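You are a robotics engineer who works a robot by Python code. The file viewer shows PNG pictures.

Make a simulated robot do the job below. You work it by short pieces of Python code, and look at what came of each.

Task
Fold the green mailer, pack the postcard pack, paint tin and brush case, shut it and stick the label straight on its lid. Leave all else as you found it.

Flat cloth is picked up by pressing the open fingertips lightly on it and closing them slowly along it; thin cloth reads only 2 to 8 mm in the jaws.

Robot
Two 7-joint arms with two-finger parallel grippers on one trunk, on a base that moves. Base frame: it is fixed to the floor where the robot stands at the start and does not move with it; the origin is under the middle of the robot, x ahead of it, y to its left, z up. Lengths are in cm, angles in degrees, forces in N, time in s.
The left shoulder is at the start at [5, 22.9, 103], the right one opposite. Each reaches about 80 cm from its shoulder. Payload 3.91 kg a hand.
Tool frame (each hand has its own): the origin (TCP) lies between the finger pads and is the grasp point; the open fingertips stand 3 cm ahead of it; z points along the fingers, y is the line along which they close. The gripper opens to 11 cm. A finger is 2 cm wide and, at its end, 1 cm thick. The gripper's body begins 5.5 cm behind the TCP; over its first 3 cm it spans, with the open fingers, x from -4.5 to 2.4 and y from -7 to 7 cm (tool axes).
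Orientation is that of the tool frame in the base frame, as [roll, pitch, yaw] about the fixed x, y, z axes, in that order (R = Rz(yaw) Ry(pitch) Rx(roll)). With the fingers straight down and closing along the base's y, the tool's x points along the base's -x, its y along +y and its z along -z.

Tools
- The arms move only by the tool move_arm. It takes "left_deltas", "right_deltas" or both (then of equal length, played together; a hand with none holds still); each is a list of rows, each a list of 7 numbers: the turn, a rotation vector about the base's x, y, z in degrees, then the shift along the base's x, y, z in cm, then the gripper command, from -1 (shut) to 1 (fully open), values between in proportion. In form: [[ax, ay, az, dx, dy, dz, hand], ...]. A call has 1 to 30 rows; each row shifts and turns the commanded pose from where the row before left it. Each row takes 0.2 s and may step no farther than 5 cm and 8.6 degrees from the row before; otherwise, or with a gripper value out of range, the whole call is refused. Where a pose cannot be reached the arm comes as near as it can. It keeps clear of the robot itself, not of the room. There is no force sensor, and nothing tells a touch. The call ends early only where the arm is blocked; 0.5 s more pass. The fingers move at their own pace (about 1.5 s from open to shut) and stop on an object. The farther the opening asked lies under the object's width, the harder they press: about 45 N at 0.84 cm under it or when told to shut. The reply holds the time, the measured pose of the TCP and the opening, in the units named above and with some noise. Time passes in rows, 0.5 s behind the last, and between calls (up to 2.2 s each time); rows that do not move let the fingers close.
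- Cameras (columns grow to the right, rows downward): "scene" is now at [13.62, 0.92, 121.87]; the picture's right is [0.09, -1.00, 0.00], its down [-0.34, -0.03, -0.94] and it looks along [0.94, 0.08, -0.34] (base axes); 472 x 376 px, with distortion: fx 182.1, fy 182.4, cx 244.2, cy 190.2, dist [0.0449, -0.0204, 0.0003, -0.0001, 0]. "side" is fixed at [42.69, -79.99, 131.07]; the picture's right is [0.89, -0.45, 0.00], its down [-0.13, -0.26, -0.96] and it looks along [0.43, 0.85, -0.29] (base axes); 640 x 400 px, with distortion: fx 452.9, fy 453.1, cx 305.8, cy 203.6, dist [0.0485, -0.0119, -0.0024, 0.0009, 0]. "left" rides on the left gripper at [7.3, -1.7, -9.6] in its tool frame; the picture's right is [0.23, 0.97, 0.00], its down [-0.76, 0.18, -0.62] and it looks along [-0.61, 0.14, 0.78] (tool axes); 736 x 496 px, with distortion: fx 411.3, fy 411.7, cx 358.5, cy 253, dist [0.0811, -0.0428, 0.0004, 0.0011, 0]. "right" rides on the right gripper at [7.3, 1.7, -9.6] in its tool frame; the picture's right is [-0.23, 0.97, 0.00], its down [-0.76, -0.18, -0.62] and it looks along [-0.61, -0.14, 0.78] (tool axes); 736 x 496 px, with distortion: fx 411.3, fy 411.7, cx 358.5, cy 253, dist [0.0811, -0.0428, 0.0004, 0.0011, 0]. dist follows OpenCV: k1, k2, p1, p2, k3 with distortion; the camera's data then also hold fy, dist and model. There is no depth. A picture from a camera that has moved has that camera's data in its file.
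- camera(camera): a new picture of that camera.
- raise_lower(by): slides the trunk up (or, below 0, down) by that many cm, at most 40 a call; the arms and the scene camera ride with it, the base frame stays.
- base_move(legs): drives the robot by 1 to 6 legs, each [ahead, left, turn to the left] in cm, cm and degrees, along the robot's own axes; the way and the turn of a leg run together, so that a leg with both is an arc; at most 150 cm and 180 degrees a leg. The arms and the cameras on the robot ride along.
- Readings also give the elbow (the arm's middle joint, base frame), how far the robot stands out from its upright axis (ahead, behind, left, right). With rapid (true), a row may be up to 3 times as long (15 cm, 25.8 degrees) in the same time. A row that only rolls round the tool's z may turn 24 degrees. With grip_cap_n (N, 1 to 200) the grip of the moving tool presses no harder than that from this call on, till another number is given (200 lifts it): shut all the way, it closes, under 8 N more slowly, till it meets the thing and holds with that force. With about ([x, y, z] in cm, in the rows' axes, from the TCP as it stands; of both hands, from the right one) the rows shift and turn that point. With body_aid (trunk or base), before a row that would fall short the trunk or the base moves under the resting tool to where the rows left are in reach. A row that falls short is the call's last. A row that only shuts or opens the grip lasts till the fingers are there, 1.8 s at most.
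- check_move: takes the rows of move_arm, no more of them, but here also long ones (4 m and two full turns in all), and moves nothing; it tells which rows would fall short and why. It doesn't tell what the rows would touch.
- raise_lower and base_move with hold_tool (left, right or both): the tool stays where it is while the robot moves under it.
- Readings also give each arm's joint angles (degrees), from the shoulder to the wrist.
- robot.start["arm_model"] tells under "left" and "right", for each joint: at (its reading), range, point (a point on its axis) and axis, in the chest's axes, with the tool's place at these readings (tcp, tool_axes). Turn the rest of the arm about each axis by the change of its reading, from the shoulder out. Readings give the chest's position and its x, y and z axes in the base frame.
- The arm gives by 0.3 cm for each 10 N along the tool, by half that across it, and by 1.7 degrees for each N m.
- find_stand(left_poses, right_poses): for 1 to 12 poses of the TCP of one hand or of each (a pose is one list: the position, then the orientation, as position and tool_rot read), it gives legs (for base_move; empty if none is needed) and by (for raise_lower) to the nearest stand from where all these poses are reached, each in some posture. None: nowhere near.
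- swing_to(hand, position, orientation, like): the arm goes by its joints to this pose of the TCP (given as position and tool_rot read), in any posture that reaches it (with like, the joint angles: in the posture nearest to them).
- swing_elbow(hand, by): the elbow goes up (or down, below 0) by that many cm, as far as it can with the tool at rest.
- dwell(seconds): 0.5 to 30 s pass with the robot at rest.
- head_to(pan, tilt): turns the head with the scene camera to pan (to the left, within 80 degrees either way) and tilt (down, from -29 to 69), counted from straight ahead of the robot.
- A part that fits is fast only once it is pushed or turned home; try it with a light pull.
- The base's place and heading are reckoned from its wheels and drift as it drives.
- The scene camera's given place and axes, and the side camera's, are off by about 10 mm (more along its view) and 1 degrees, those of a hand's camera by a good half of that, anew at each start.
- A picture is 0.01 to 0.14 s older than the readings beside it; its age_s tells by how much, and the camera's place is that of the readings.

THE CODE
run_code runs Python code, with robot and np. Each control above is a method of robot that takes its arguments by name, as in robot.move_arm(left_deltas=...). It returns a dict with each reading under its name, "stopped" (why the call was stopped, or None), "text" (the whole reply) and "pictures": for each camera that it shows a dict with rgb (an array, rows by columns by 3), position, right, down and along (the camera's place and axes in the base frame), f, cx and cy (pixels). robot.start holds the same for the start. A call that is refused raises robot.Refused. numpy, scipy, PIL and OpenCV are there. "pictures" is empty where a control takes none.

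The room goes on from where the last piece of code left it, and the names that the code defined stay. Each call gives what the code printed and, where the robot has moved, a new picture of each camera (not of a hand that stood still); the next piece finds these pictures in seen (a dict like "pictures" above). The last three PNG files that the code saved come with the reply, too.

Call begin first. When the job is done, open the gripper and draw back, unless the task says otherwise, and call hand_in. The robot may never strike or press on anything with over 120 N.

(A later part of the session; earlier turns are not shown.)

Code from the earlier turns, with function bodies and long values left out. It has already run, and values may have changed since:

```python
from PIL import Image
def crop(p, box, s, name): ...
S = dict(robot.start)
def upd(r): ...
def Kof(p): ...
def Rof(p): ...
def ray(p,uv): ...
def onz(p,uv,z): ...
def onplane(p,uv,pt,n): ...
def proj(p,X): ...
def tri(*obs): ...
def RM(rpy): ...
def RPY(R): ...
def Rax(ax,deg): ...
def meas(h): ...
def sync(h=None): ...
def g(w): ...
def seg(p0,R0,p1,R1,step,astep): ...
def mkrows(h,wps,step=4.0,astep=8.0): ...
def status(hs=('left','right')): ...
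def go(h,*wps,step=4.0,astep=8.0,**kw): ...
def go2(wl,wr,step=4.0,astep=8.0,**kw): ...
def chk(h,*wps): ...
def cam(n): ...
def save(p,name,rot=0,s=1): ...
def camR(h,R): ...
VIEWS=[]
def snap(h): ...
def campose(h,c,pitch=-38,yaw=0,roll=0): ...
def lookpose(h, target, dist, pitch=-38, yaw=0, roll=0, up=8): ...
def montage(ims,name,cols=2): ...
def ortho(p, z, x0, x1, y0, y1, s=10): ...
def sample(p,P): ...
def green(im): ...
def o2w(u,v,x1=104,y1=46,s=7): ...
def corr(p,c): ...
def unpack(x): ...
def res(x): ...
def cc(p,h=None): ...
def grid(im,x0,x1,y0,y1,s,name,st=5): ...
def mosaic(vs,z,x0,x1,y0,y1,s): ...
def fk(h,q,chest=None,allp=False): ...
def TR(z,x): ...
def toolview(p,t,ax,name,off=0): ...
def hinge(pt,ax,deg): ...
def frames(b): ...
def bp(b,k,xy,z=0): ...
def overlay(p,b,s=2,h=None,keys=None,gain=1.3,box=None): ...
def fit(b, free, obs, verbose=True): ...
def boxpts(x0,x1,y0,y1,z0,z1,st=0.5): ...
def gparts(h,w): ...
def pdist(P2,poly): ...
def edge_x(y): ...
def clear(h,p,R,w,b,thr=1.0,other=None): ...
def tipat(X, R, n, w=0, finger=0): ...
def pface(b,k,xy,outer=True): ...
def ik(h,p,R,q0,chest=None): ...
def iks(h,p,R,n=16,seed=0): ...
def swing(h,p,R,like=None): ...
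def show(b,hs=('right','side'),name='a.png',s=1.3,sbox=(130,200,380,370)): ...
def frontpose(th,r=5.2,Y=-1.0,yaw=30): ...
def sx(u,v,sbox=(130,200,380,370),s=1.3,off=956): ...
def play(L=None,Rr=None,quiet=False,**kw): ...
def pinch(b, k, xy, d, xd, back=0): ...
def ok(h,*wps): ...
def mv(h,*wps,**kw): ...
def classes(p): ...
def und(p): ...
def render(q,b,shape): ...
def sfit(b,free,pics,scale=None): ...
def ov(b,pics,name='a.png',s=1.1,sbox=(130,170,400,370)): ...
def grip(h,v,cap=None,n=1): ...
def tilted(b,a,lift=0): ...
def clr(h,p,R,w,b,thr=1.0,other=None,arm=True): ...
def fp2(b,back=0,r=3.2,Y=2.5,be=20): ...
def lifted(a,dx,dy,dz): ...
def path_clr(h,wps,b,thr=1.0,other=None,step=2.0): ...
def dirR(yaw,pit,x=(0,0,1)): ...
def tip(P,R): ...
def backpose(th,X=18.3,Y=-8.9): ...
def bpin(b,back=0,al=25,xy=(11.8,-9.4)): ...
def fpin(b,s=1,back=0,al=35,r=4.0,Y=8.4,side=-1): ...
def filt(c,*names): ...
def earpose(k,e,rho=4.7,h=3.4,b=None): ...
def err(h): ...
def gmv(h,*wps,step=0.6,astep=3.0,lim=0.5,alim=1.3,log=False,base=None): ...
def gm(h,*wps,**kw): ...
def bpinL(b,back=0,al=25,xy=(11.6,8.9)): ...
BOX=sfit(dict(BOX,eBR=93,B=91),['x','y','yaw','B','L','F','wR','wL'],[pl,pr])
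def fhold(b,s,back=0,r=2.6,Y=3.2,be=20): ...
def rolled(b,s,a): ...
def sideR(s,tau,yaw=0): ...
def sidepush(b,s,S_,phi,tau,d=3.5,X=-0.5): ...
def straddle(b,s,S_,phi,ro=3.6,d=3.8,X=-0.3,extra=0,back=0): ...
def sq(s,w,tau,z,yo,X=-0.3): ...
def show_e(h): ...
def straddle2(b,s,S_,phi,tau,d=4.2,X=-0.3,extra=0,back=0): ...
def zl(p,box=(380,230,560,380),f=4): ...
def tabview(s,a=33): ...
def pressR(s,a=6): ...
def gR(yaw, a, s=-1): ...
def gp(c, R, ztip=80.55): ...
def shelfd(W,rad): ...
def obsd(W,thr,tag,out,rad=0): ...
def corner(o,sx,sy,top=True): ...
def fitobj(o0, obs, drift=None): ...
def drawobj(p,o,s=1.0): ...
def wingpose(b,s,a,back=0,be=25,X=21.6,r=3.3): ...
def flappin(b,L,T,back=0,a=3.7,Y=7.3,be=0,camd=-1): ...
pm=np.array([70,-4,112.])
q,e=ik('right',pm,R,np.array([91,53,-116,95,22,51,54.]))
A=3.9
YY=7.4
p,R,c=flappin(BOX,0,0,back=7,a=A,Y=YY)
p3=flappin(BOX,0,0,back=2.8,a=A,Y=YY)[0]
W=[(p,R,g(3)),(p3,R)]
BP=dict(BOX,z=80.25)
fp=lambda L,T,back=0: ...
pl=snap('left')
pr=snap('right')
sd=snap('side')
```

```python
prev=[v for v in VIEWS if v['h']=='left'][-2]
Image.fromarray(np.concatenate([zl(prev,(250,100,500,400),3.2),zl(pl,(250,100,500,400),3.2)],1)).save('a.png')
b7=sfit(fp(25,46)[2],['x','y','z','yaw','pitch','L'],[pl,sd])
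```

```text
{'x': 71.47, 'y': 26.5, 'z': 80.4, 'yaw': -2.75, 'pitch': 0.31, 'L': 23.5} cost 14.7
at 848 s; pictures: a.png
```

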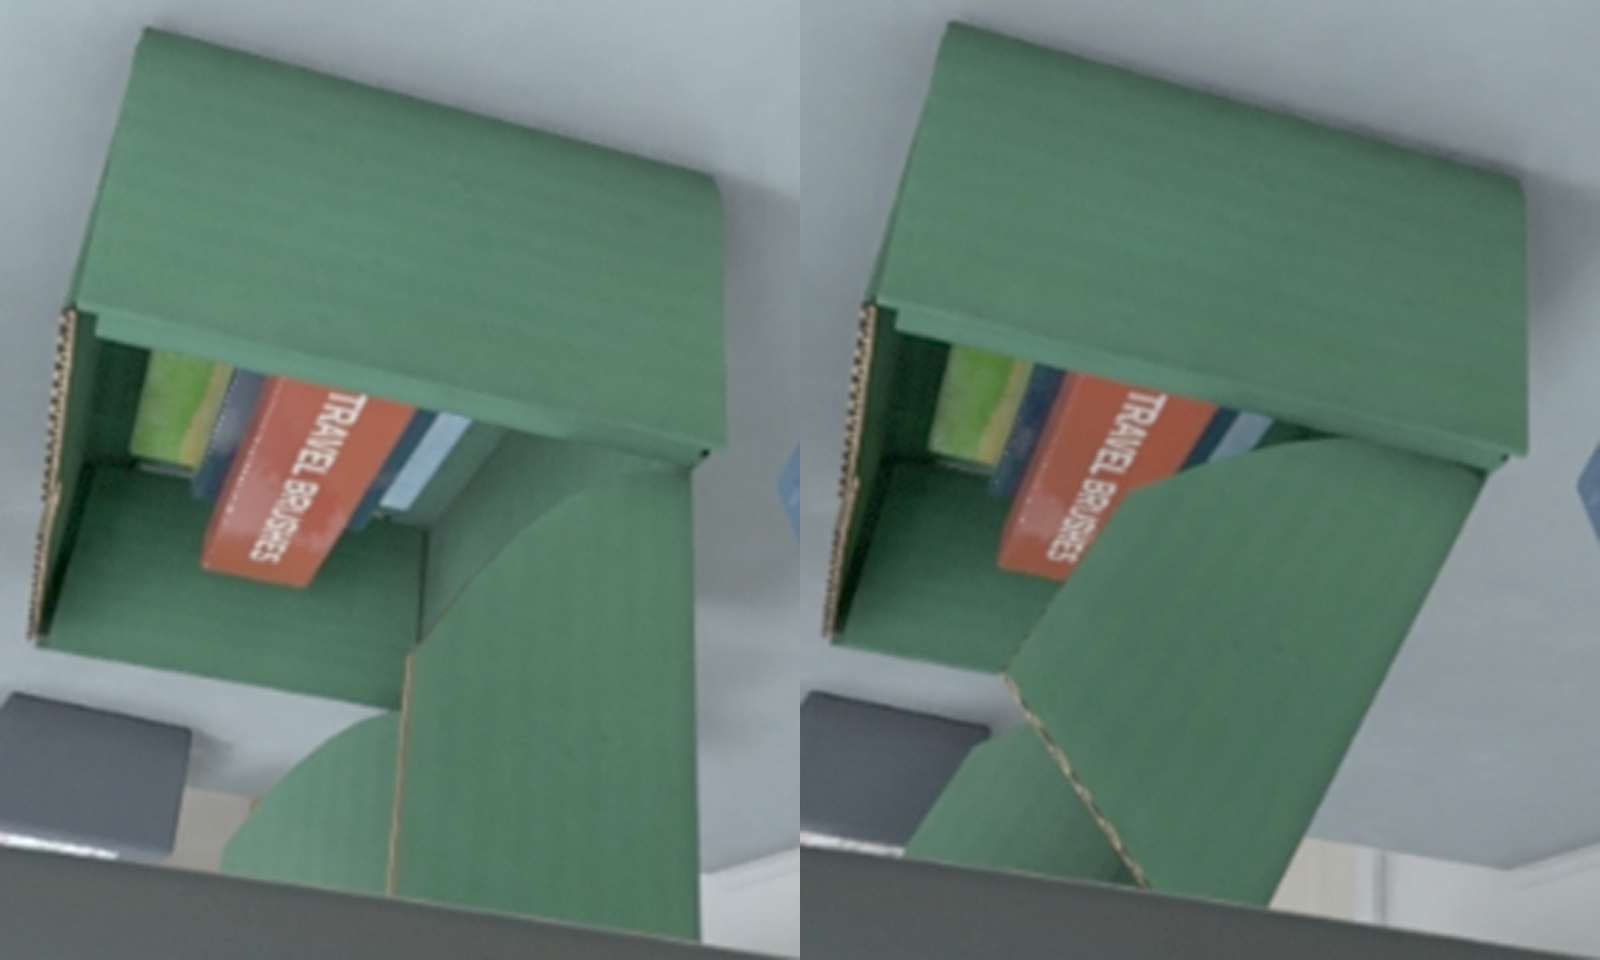

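```python
BP['z']=80.05
gm('right',*[fp(L,T)[:2] for L,T in [(29,52),(33,58),(37,64),(42,72)]],step=.8,astep=5)
status(['right'])
pl=snap('left'); pr=snap('right'); sd=snap('side'); sc=snap('scene')
Image.fromarray(np.concatenate([zl(pl,(230,100,500,400),3),zl(sc,(190,180,310,280),9)],1)).save('a.png')
b7=sfit(dict(b7,L=42,T=72,wL=87,wR=87),['x','y','yaw','pitch','L'],[pl,sd])
```

```text
guarded ok, max dev [0.55 0.57]
right pos [64.89 15.77 94.71] rpy [-89.8 -25.4  -2.5] w 0.18 err [-0.01 -0.   -0.04] [0.19 0.31 0.09] J [50.1, 64.1, -87.2, 110.9, 0.6, 41.4, -63.3] elb [46.26, -23.68, 107.68]
{'x': 72.05, 'y': 26.51, 'yaw': -2.32, 'pitch': -0.6, 'L': 42.44} cost 12.1
at 853 s; pictures: scene, right, side, a.png
```

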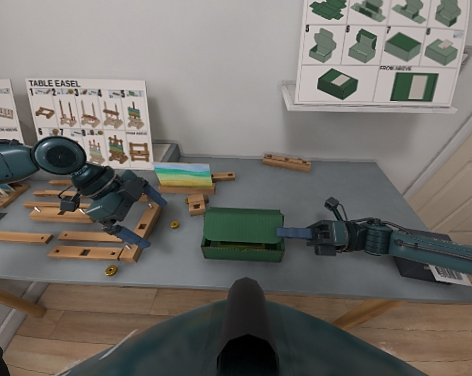

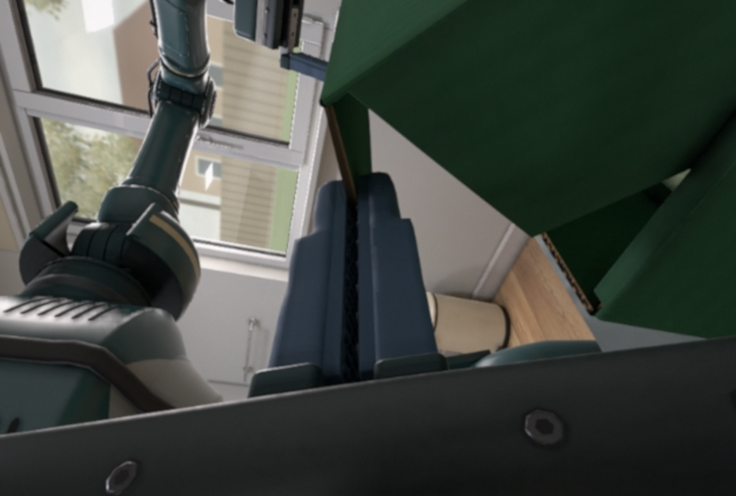

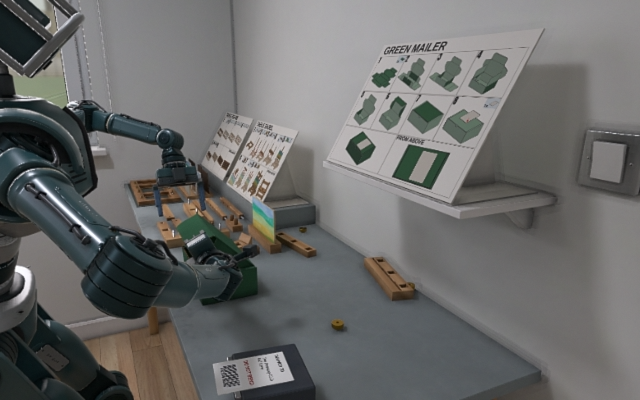

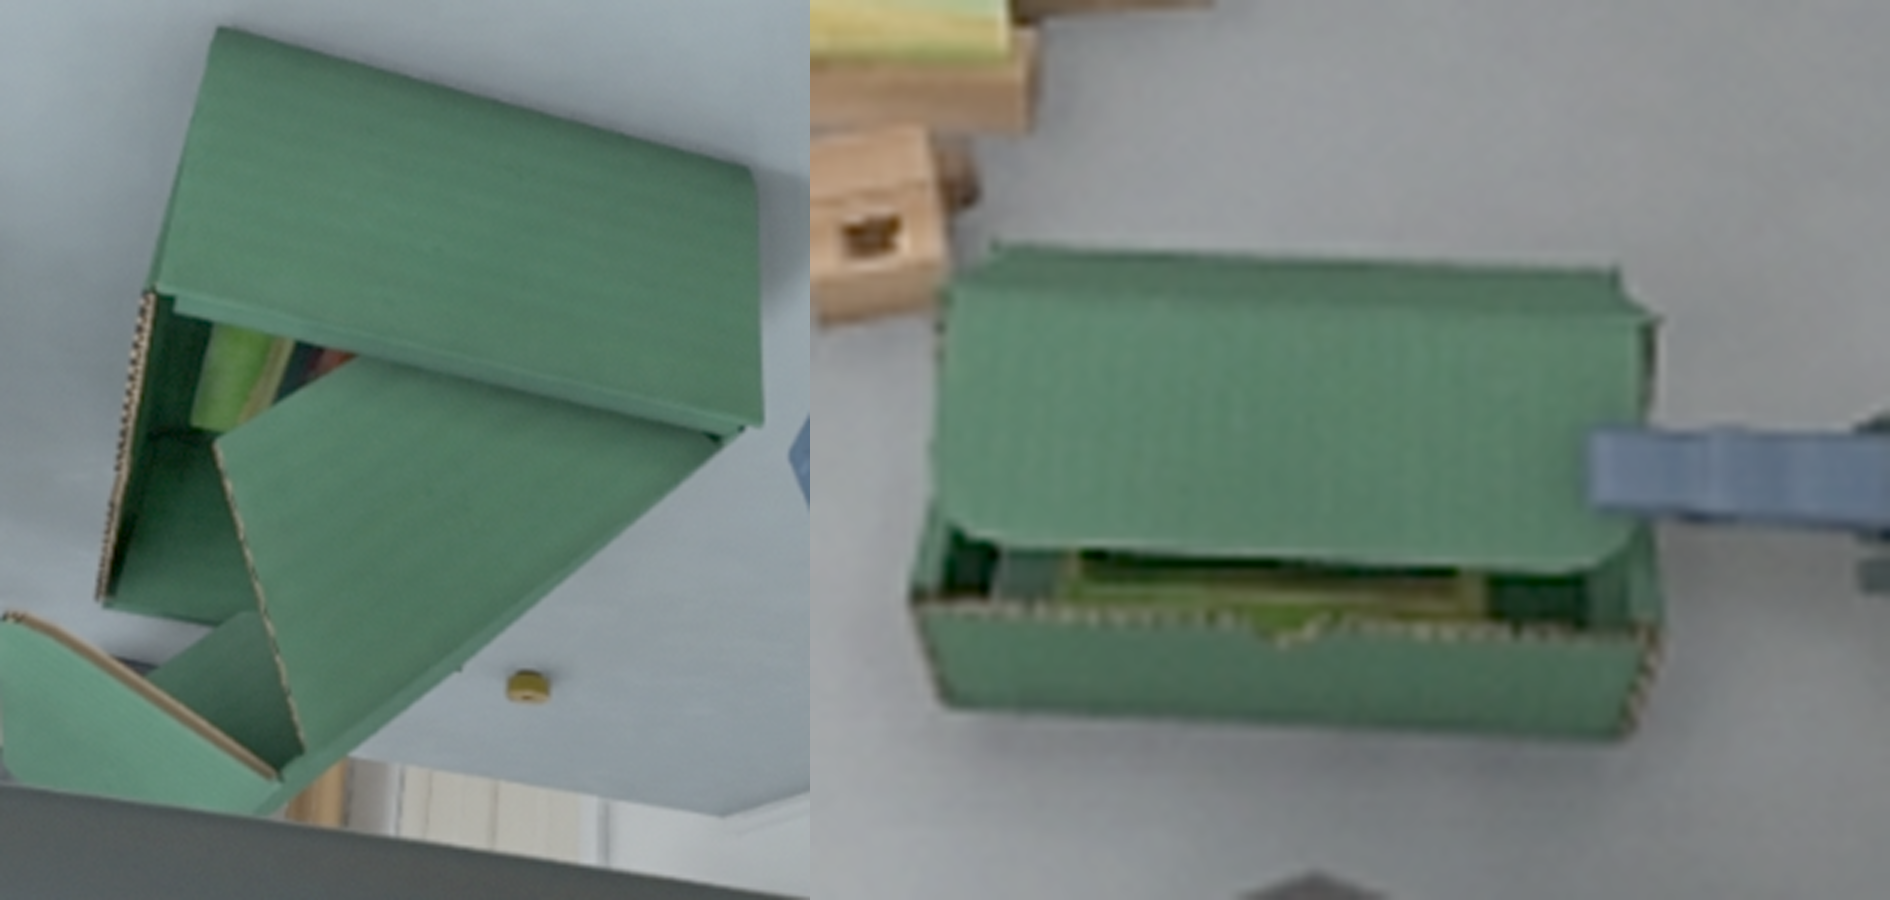

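```python
mv('left',([66.3,43,94],gR(-2.5,26,1),g(11)))
gm('right',*[fp(L,T)[:2] for L,T in [(46,78),(50,84),(53,90)]],step=.8,astep=5)
status()
pl=snap('left'); pr=snap('right'); sd=snap('side')
b8=sfit(dict(b7,L=53,T=90,pitch=0),['x','y','yaw','L','T'],[pl,sd]); ov(b8,[pl,pr])
```

```text
left pos [66.23 43.02 94.18] rpy [-180.    25.8   87.7] w 10.99 err [-0.07  0.02  0.18] [ 0.2  -0.01  0.2 ] J [100.3, 61.8, -113.9, 123.0, 102.4, -53.8, -39.0] elb [50.44, 75.33, 119.31]
guarded ok, max dev [0.22 0.37]
left pos [66.26 43.05 94.17] rpy [-180.    25.8   87.7] w 10.99 err [-0.04  0.05  0.17] [ 0.2  -0.01  0.2 ] J [99.8, 61.7, -114.1, 122.7, 102.1, -53.3, -39.3] elb [50.77, 75.75, 119.27]
right pos [64.56 15.76 91.48] rpy [-90.  -54.5  -2.6] w 0.18 err [ 0.04 -0.03  0.11] [ 0.01  0.22 -0.1 ] J [41.2, 61.5, -81.0, 106.7, -3.8, 43.2, -92.7] elb [45.72, -23.08, 105.16]
{'x': 71.93, 'y': 26.49, 'yaw': -2.19, 'L': 53.45, 'T': 87.21} cost 8.1
at 858 s; pictures: scene, right, left, side, a.png
```

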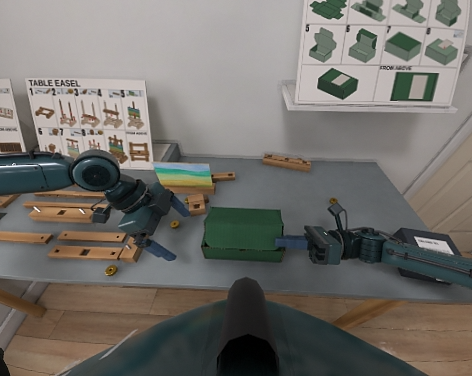

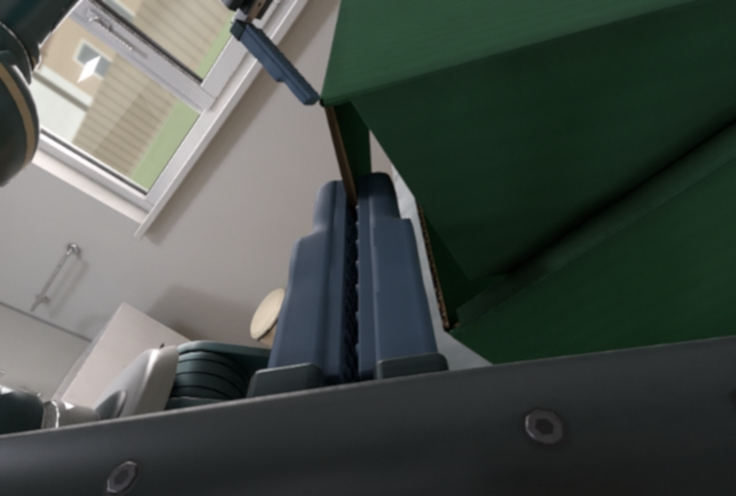

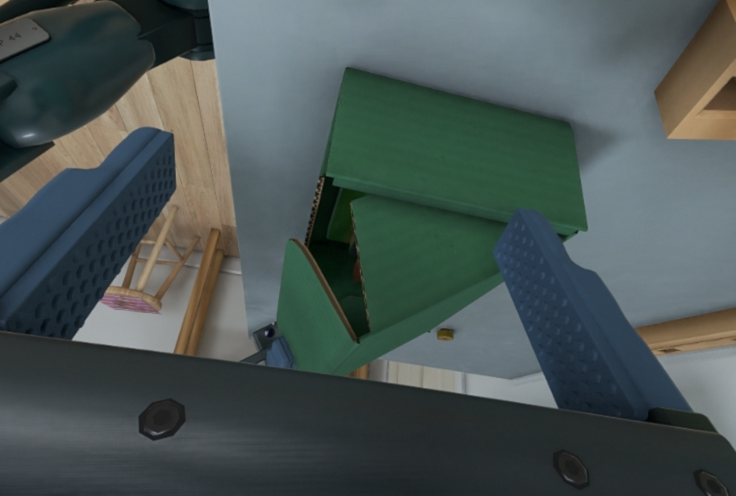

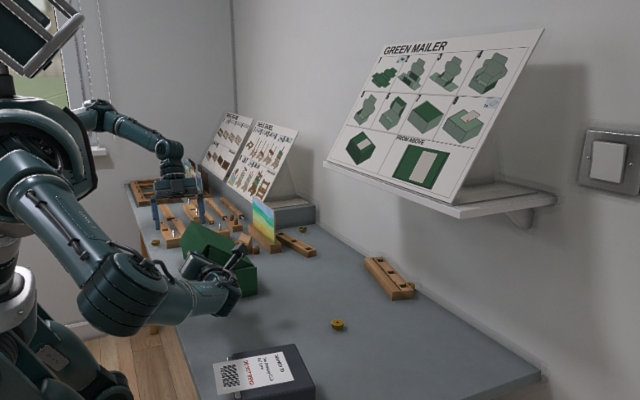

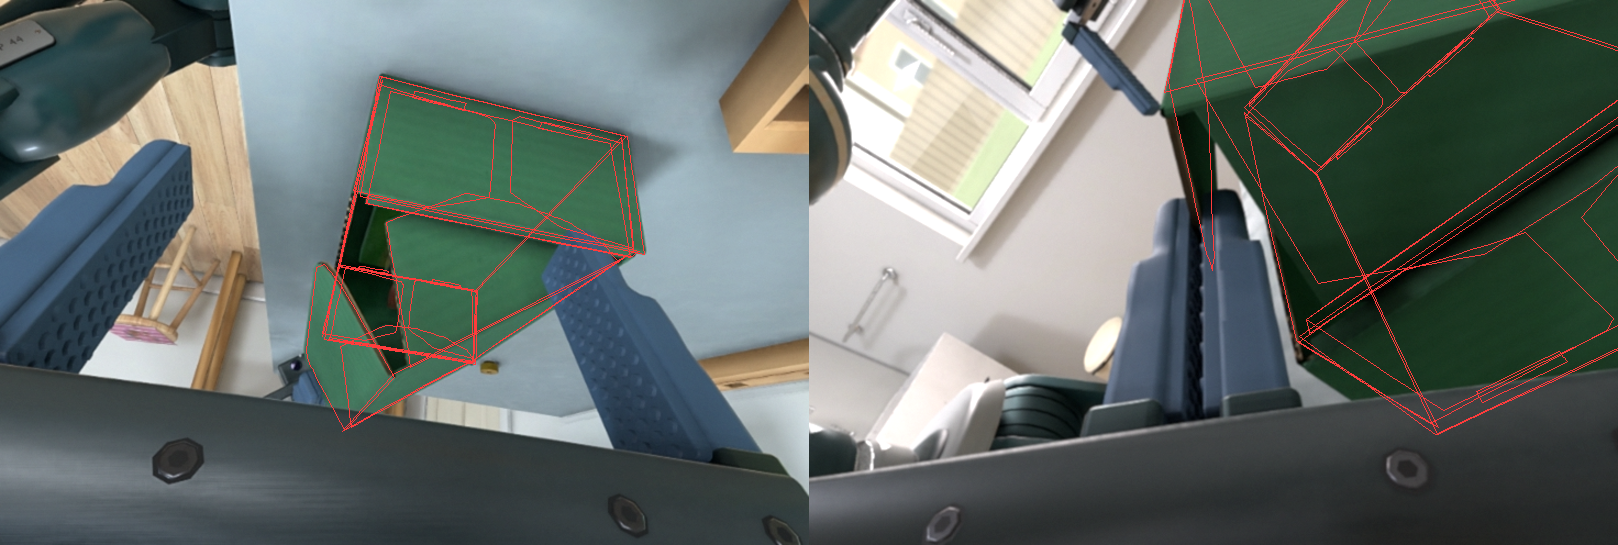

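```python
def tiprel(b,L,T):
    c=dict(b,L=L,T=T,x=0,y=0,yaw=0,z=0,pitch=0); P=bp(c,'T',(33.2,0),-.205); Q=bp(c,'F',(-13.73,0),.045); return (P-Q)[[0,2]].round(2)
for L in (53,56,59,62,65,68): print(L,[tiprel(b8,L,T).tolist() for T in (87,95,100,103,106)])
gm('right',*[fp(L,T)[:2] for L,T in [(53.5,95),(54,99),(54,103)]],step=.6,astep=4)
status(['right'])
pl=snap('left'); pr=snap('right'); sd=snap('side')
b9=sfit(dict(b8,L=54,T=100),['x','y','yaw','L','T','F'],[pl,sd]); print(tiprel(b9,b9['L'],b9['T']))
Image.fromarray(np.concatenate([zl(pl,(250,140,430,380),4),zl(pr,(300,90,480,330),4)],1)).save('a.png')
```

```text
53 [[-1.27, 2.56], [-0.54, 2.05], [-0.05, 1.77], [0.26, 1.63], [0.57, 1.51]]
56 [[-1.39, 1.79], [-0.63, 1.31], [-0.12, 1.06], [0.19, 0.94], [0.51, 0.83]]
59 [[-1.46, 1.01], [-0.68, 0.57], [-0.16, 0.35], [0.16, 0.24], [0.48, 0.15]]
62 [[-1.49, 0.23], [-0.69, -0.17], [-0.16, -0.36], [0.16, -0.45], [0.49, -0.53]]
65 [[-1.48, -0.55], [-0.66, -0.91], [-0.12, -1.07], [0.21, -1.15], [0.54, -1.21]]
68 [[-1.43, -1.33], [-0.59, -1.65], [-0.05, -1.78], [0.28, -1.84], [0.62, -1.88]]
guarded ok, max dev [0.21 0.63]
right pos [65.13 15.64 90.65] rpy [-90.1 -68.4  -2.2] w 0.18 err [-0.1  -0.12 -0.08] [-0.02  0.32  0.21] J [38.3, 59.9, -77.3, 104.4, -6.8, 44.4, -104.3] elb [45.27, -22.31, 104.05]
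{'x': 71.95, 'y': 26.48, 'yaw': -2.1, 'L': 54.19, 'T': 97.71, 'F': 92.23} cost 8.4
[-1.02  1.61]
at 861 s; pictures: scene, right, side, a.png
```

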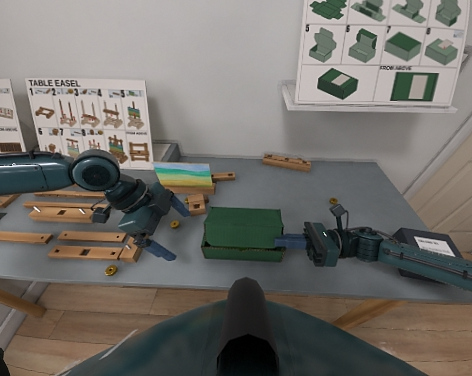

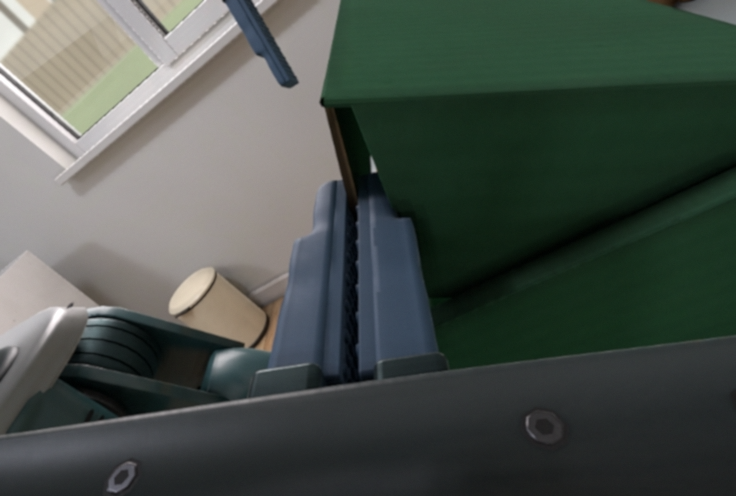

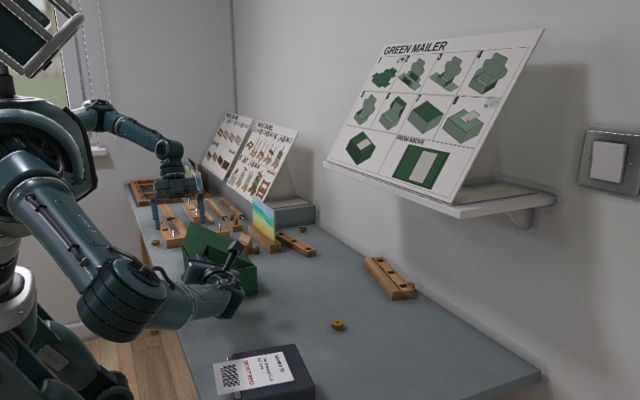

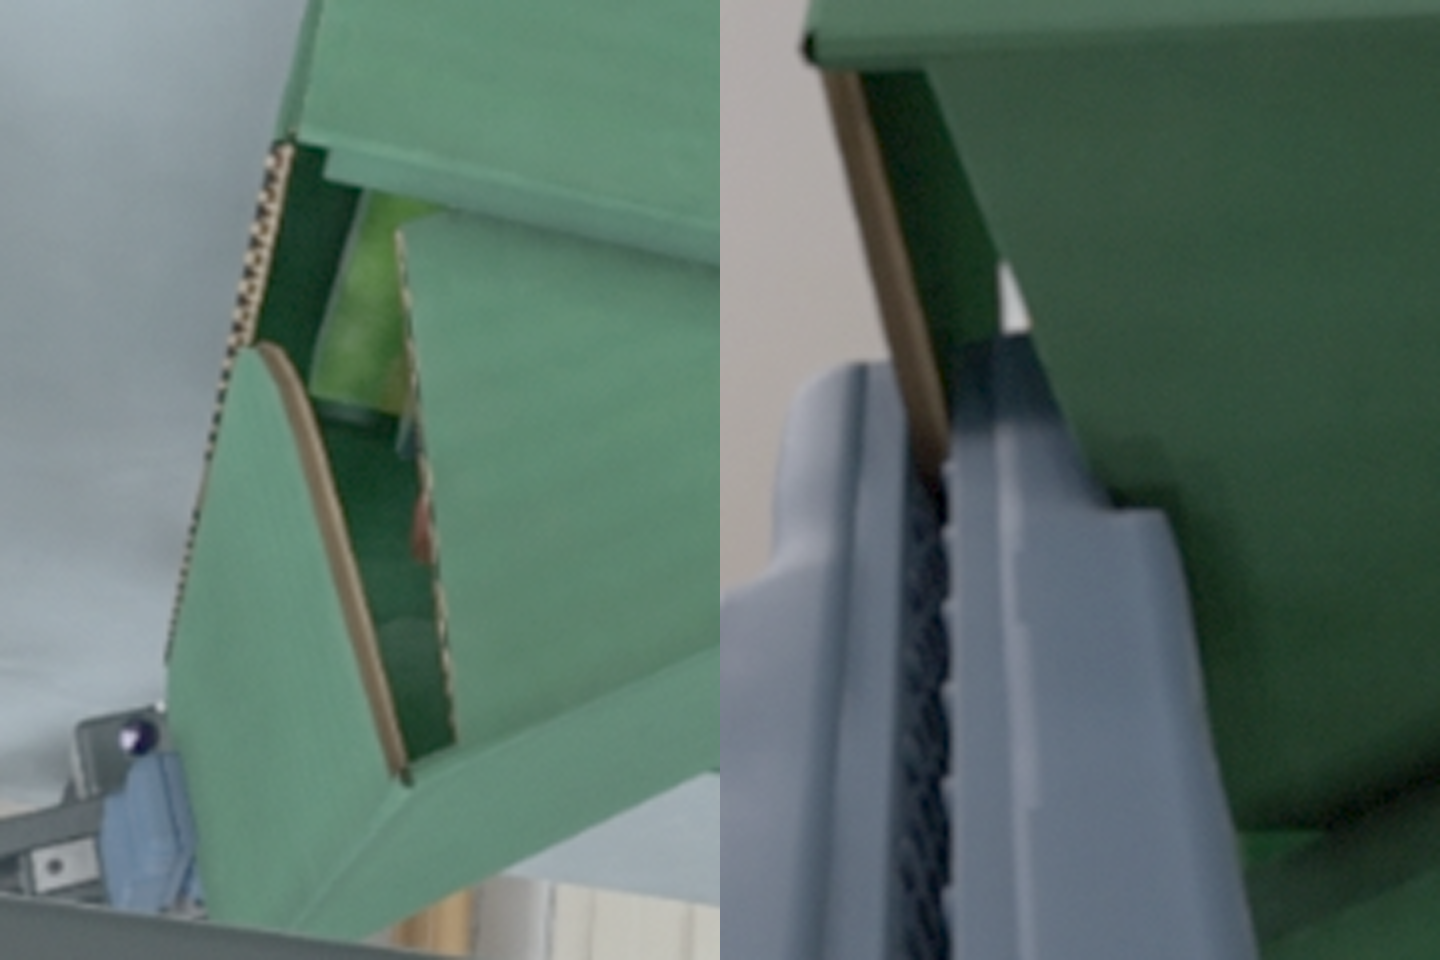

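```python
a0=pl
gm('right',*[fp(L,T)[:2] for L,T in [(55,105),(56,107)]],step=.5,astep=3)
status(['right'])
pl=snap('left'); pr=snap('right'); sc=snap('scene')
Image.fromarray(np.concatenate([zl(a0,(250,140,430,380),3.5),zl(pl,(250,140,430,380),3.5),zl(pr,(300,90,480,330),3.5)],1)).save('a.png')
```

```text
guarded ok, max dev [0.22 0.44]
right pos [65.39 15.81 90.13] rpy [-90.3 -74.3  -2.1] w 0.18 err [ 0.02  0.06 -0.09] [-0.06  0.42  0.11] J [36.8, 59.0, -75.7, 103.2, -8.2, 44.9, -109.7] elb [45.44, -22.17, 103.36]
at 862 s; pictures: scene, right, side, a.png
```

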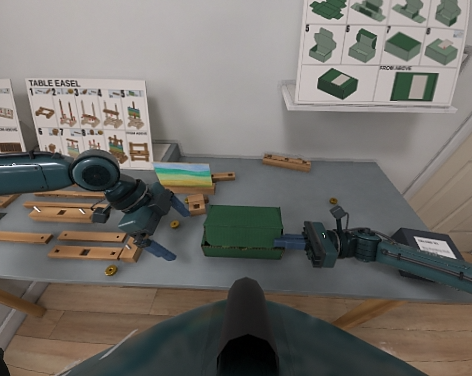

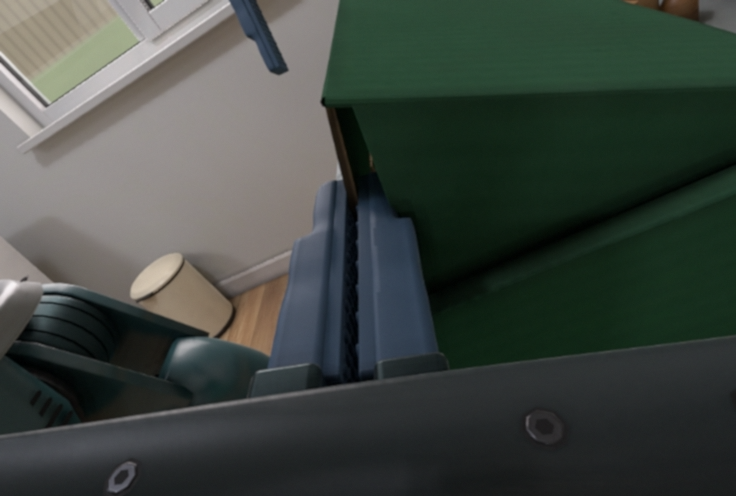

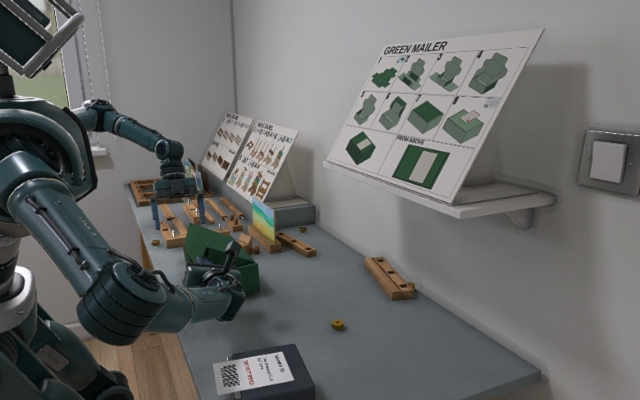

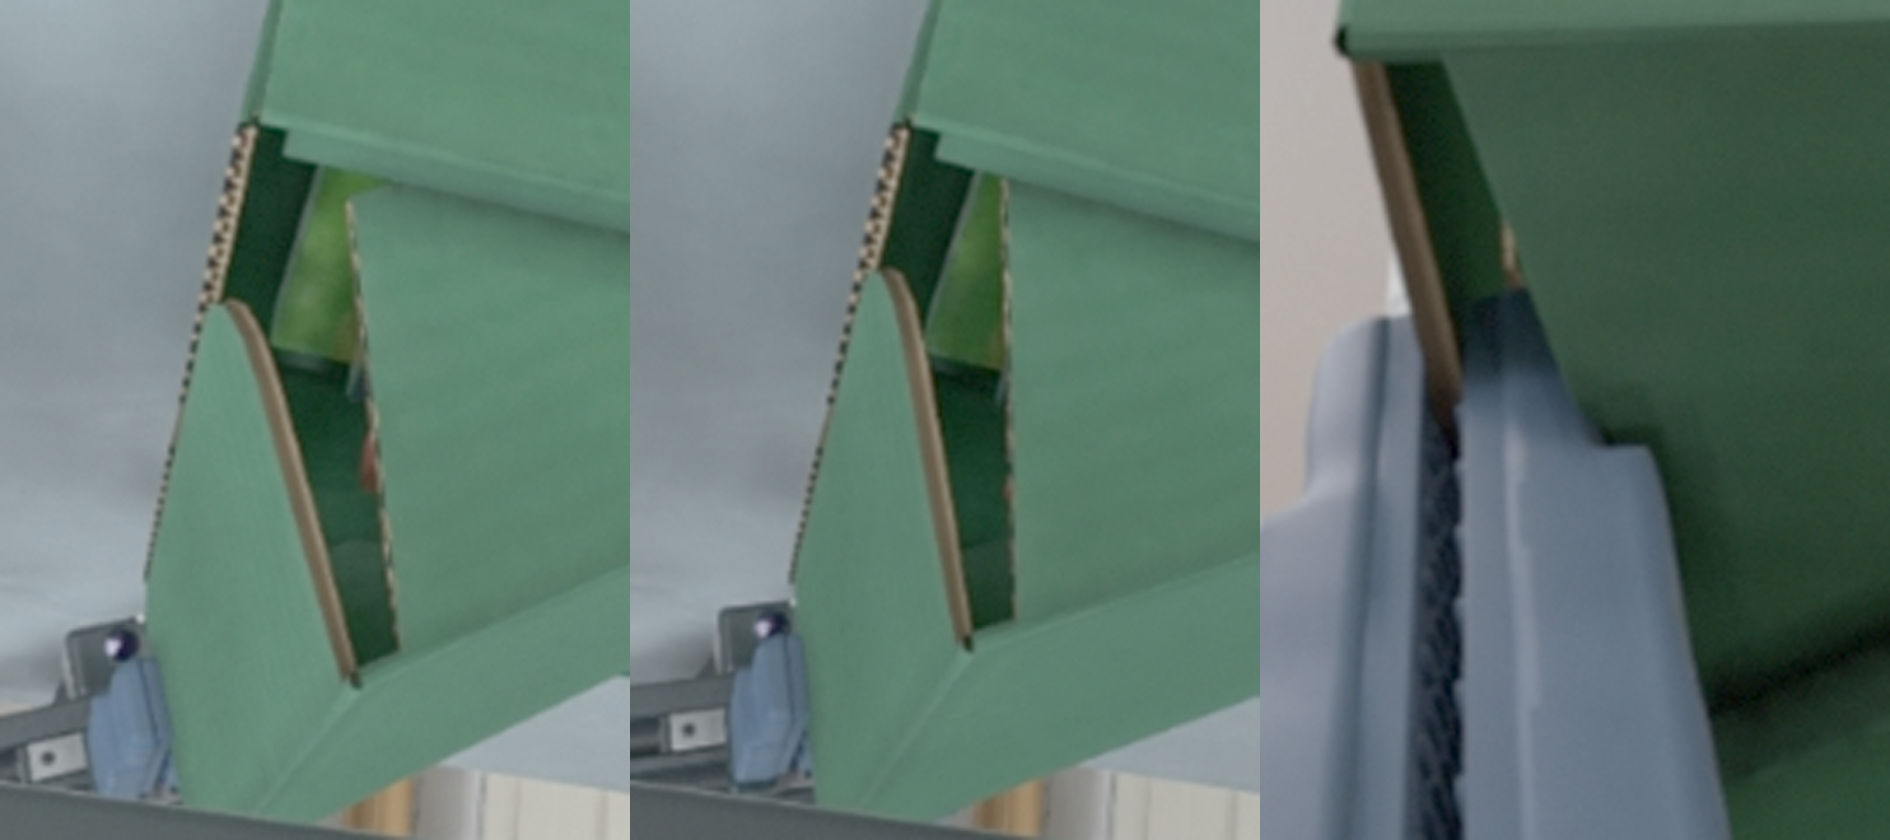

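```python
gm('right',*[fp(L,T)[:2] for L,T in [(54.5,104),(53,101)]],step=.5,astep=3)
pl=snap('left'); pr=snap('right'); sd=snap('side')
b9=sfit(dict(b8,L=54,T=98),['x','y','yaw','L','T'],[pl,sd]); print(tiprel(b9,b9['L'],b9['T']))
def lidstr(b,L,T,a=4.0,Y=0.5,extra=0,back=0,side=1):
    c=dict(b,L=L,T=T); fr=frames(c)
    Pa=bp(c,'L',(26.77-a,Y),-.205); Pb=bp(c,'T',(26.77+a,Y),-.205)
    z=-(fr['L'][:3,0]-fr['T'][:3,0]); z/=np.linalg.norm(z); R=TR(z,side*fr['base'][:3,1]); w=np.linalg.norm(Pa-Pb)
    return (Pa+Pb)/2-z*(3+back),R,g(w+extra),c,w
q=np.array(S['left_joint angles'])
for L,T in ((b9['L'],b9['T']),(56,106),(62,106),(68,105)):
    p,R,gg,c,w=lidstr(b9,L,T); q,e=ik('left',p,R,q); print((L,T),p.round(1),round(w,2),q.round(),round(e,1),clr('left',p,R,w,c,1.5,other=(*meas('right'),.25)))
ov(b9,[pl,sd])
```

```text
guarded ok, max dev [0.21 0.49]
{'x': 72.15, 'y': 26.36, 'yaw': -3.33, 'L': 53.98, 'T': 96.84} cost 8.4
[-0.39  1.7 ]
(53.97530931076403, 96.84479973213999) [67.9 27.1 94.8] 5.5 [ 105.   15. -112.  115.   81.  -69.    8.] 0.0 {'f+:L': 0.04, 'f-:T': 0.04, 'hands': 7.5}
(56, 106) [67.7 27.1 94.2] 5.01 [ 105.   14. -114.  119.   72.  -70.   16.] 0.0 {'f+:L': 0.04, 'f-:T': 0.04, 'hands': 7.5}
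(62, 106) [67.  27.2 93. ] 5.01 [ 103.   12. -116.  122.   62.  -72.   24.] 0.0 {'f+:L': 0.04, 'f-:F': 1.32, 'f-:T': 0.04, 'hands': 7.1}
(68, 105) [66.5 27.2 91.8] 5.07 [ 101.   10. -119.  125.   53.  -76.   32.] 0.0 {'f+:L': 0.05, 'f-:F': -0.05, 'f-:T': 0.04, 'hands': 6.3}
at 865 s; pictures: scene, right, side, a.png
```

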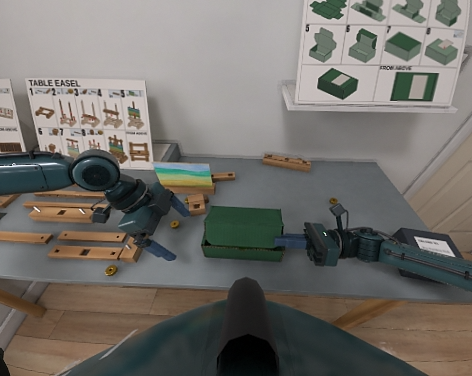

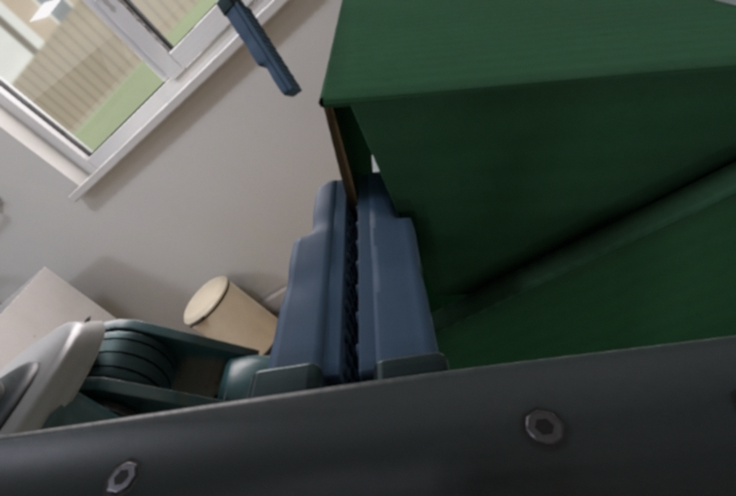

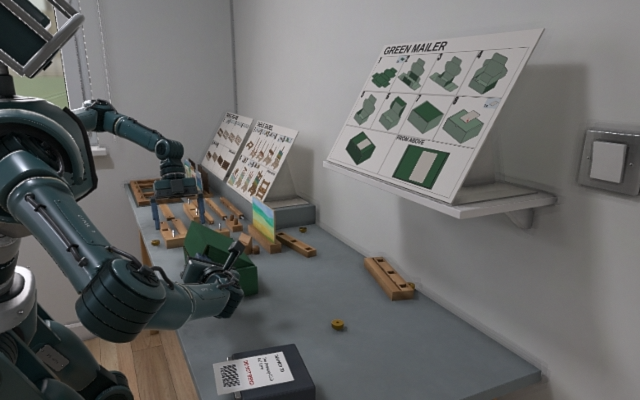

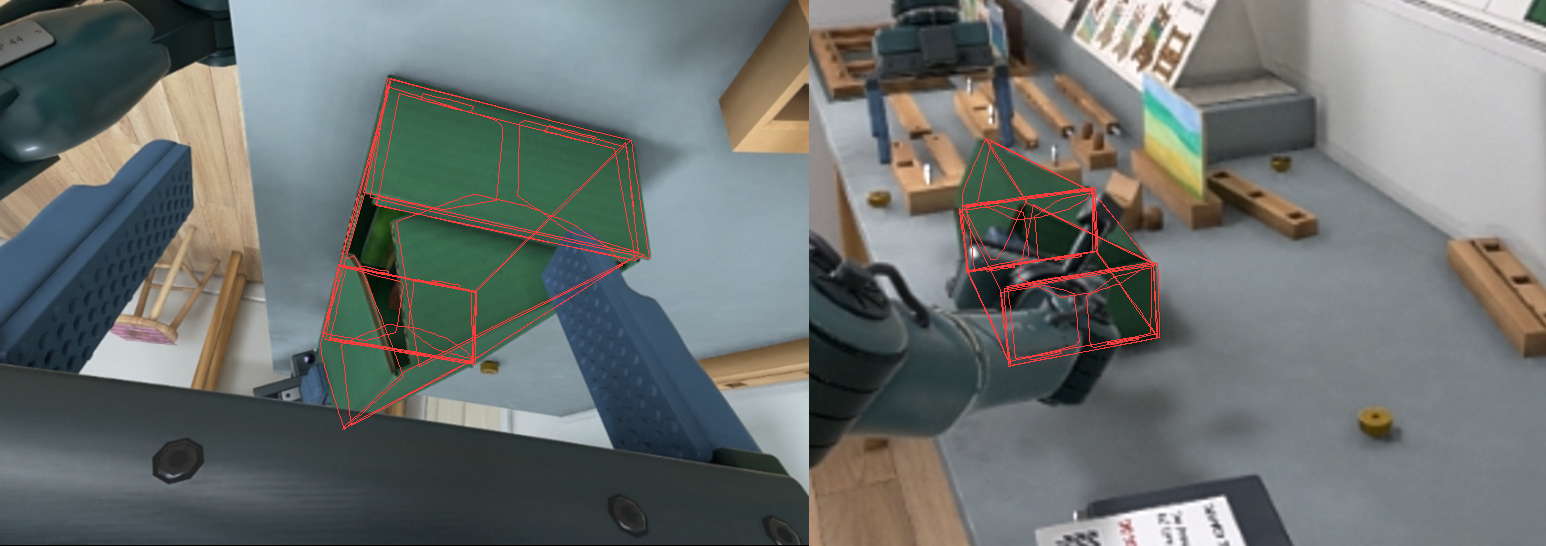

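```python
LB=dict(b9,y=26.1,yaw=-2.9,x=72.1); L0,T0=54,97
p,R,gg,c,w=lidstr(LB,L0,T0,extra=1.8); pb=lidstr(LB,L0,T0,back=5)[0]
W=[([65,42,101],gR(-2.5,15,1),gg),(pb+[0,6,1],R,gg),(pb,R,gg),(lidstr(LB,L0,T0,back=.3)[0],R,gg)]
path_clr('left',W,c,1.5,other=(*meas('right'),.25))
mv('left',*W[:3],step=3,grip_cap_n=10); grip('left',gg); gm('left',W[3],step=1.0)
pl=snap('left'); pr=snap('right'); sd=snap('side'); status(); ov(c,[pl,pr])
```

```text
left {'hands': (7.2, 3), 'f+:L': (0.92, 3), 'f-:T': (0.92, 3)}
left pos [66.62 26.96 99.68] rpy [165.7  -0.4  87.4] w 7.39 err [0.04 0.08 0.03] [ 0.4 -0.1  0.3] J [111.4, 15.2, -108.6, 117.3, 88.4, -71.8, 8.5] elb [63.17, 55.23, 128.09]
left width 7.39
guarded ok, max dev [0.27 0.43]
left pos [67.78 27.01 95.21] rpy [166.    0.   87.4] w 7.34 err [0.05 0.19 0.12] [0.01 0.22 0.3 ] J [105.9, 14.2, -112.7, 114.6, 81.9, -68.5, 9.0] elb [64.2, 55.18, 125.07]
right pos [65.17 15.68 90.9 ] rpy [-89.7 -65.5  -3.1] w 0.18 err [-0.   -0.08 -0.09] [ 0.13  0.21 -0.33] J [37.9, 60.1, -77.0, 104.9, -6.4, 43.8, -101.9] elb [45.57, -22.48, 104.2]
at 872 s; pictures: scene, left, side, a.png
```

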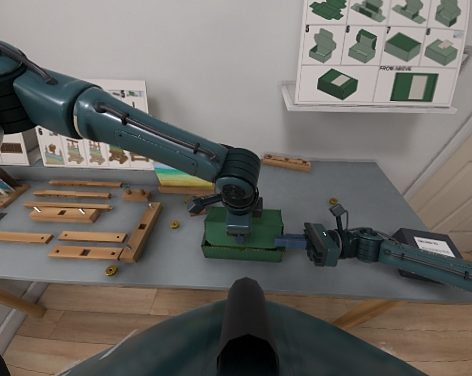

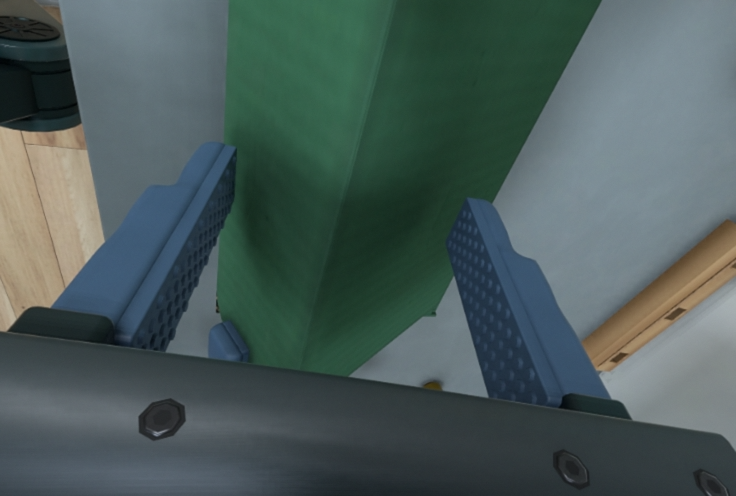

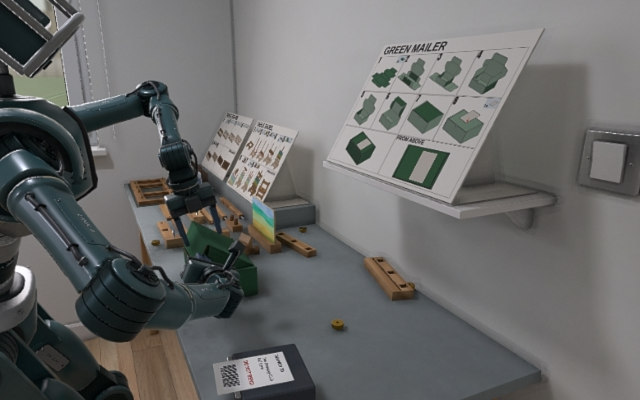

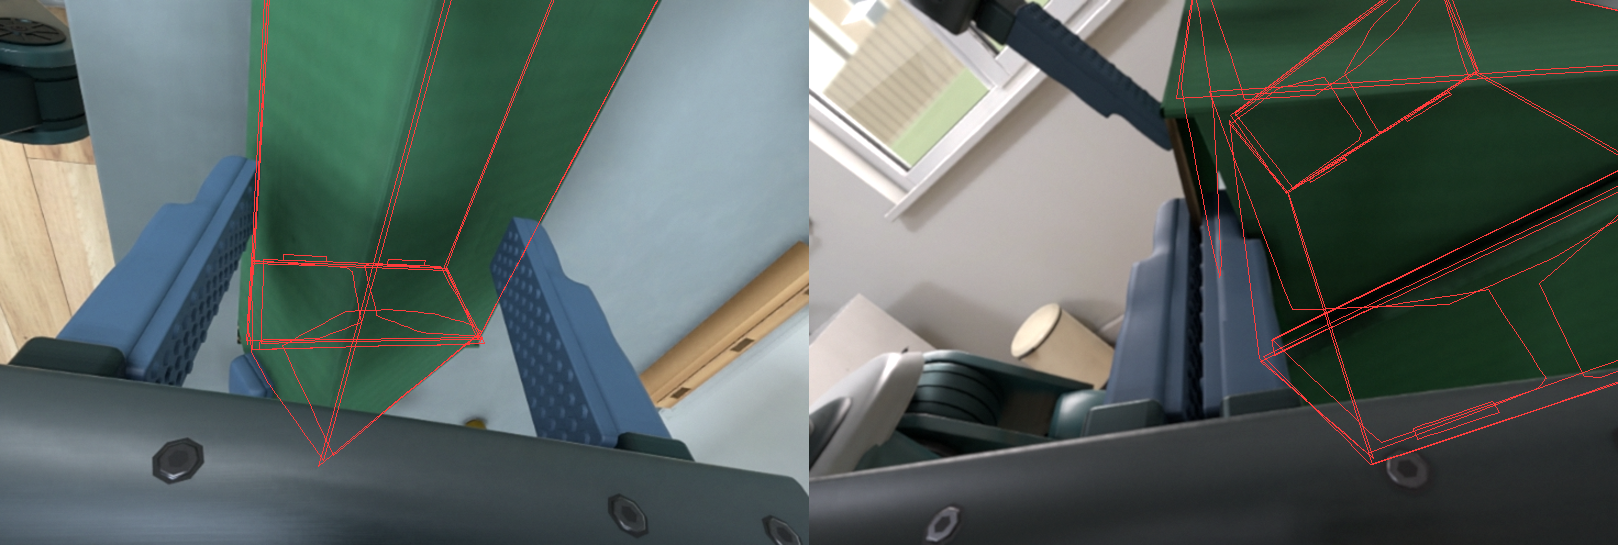

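```python
LB['x']-=.3
p,R,gg,c,w=lidstr(LB,L0,T0); print(w)
gm('left',(p,R,g(6.6)),step=.5)
grip('left',g(5.3),cap=7,n=2); grip('left',g(5.3),n=2)
status()
pl=snap('left'); pr=snap('right'); ov(c,[pl,pr])
```

```text
5.488199315923143
guarded ok, max dev [0.23 0.41]
left width 5.22
left width 5.22
left pos [67.67 26.94 94.73] rpy [166.    0.1  87.3] w 5.22 err [ 0.17  0.12 -0.07] [-0.09  0.22  0.2 ] J [105.5, 14.0, -112.9, 114.7, 81.4, -68.4, 9.5] elb [64.12, 54.71, 125.03]
right pos [65.19 15.66 90.9 ] rpy [-89.5 -65.5  -3.5] w 0.18 err [ 0.02 -0.1  -0.09] [ 0.22  0.21 -0.54] J [37.7, 60.2, -76.9, 104.9, -6.2, 43.7, -102.0] elb [45.28, -22.84, 104.12]
at 875 s; pictures: scene, left, side, a.png
```

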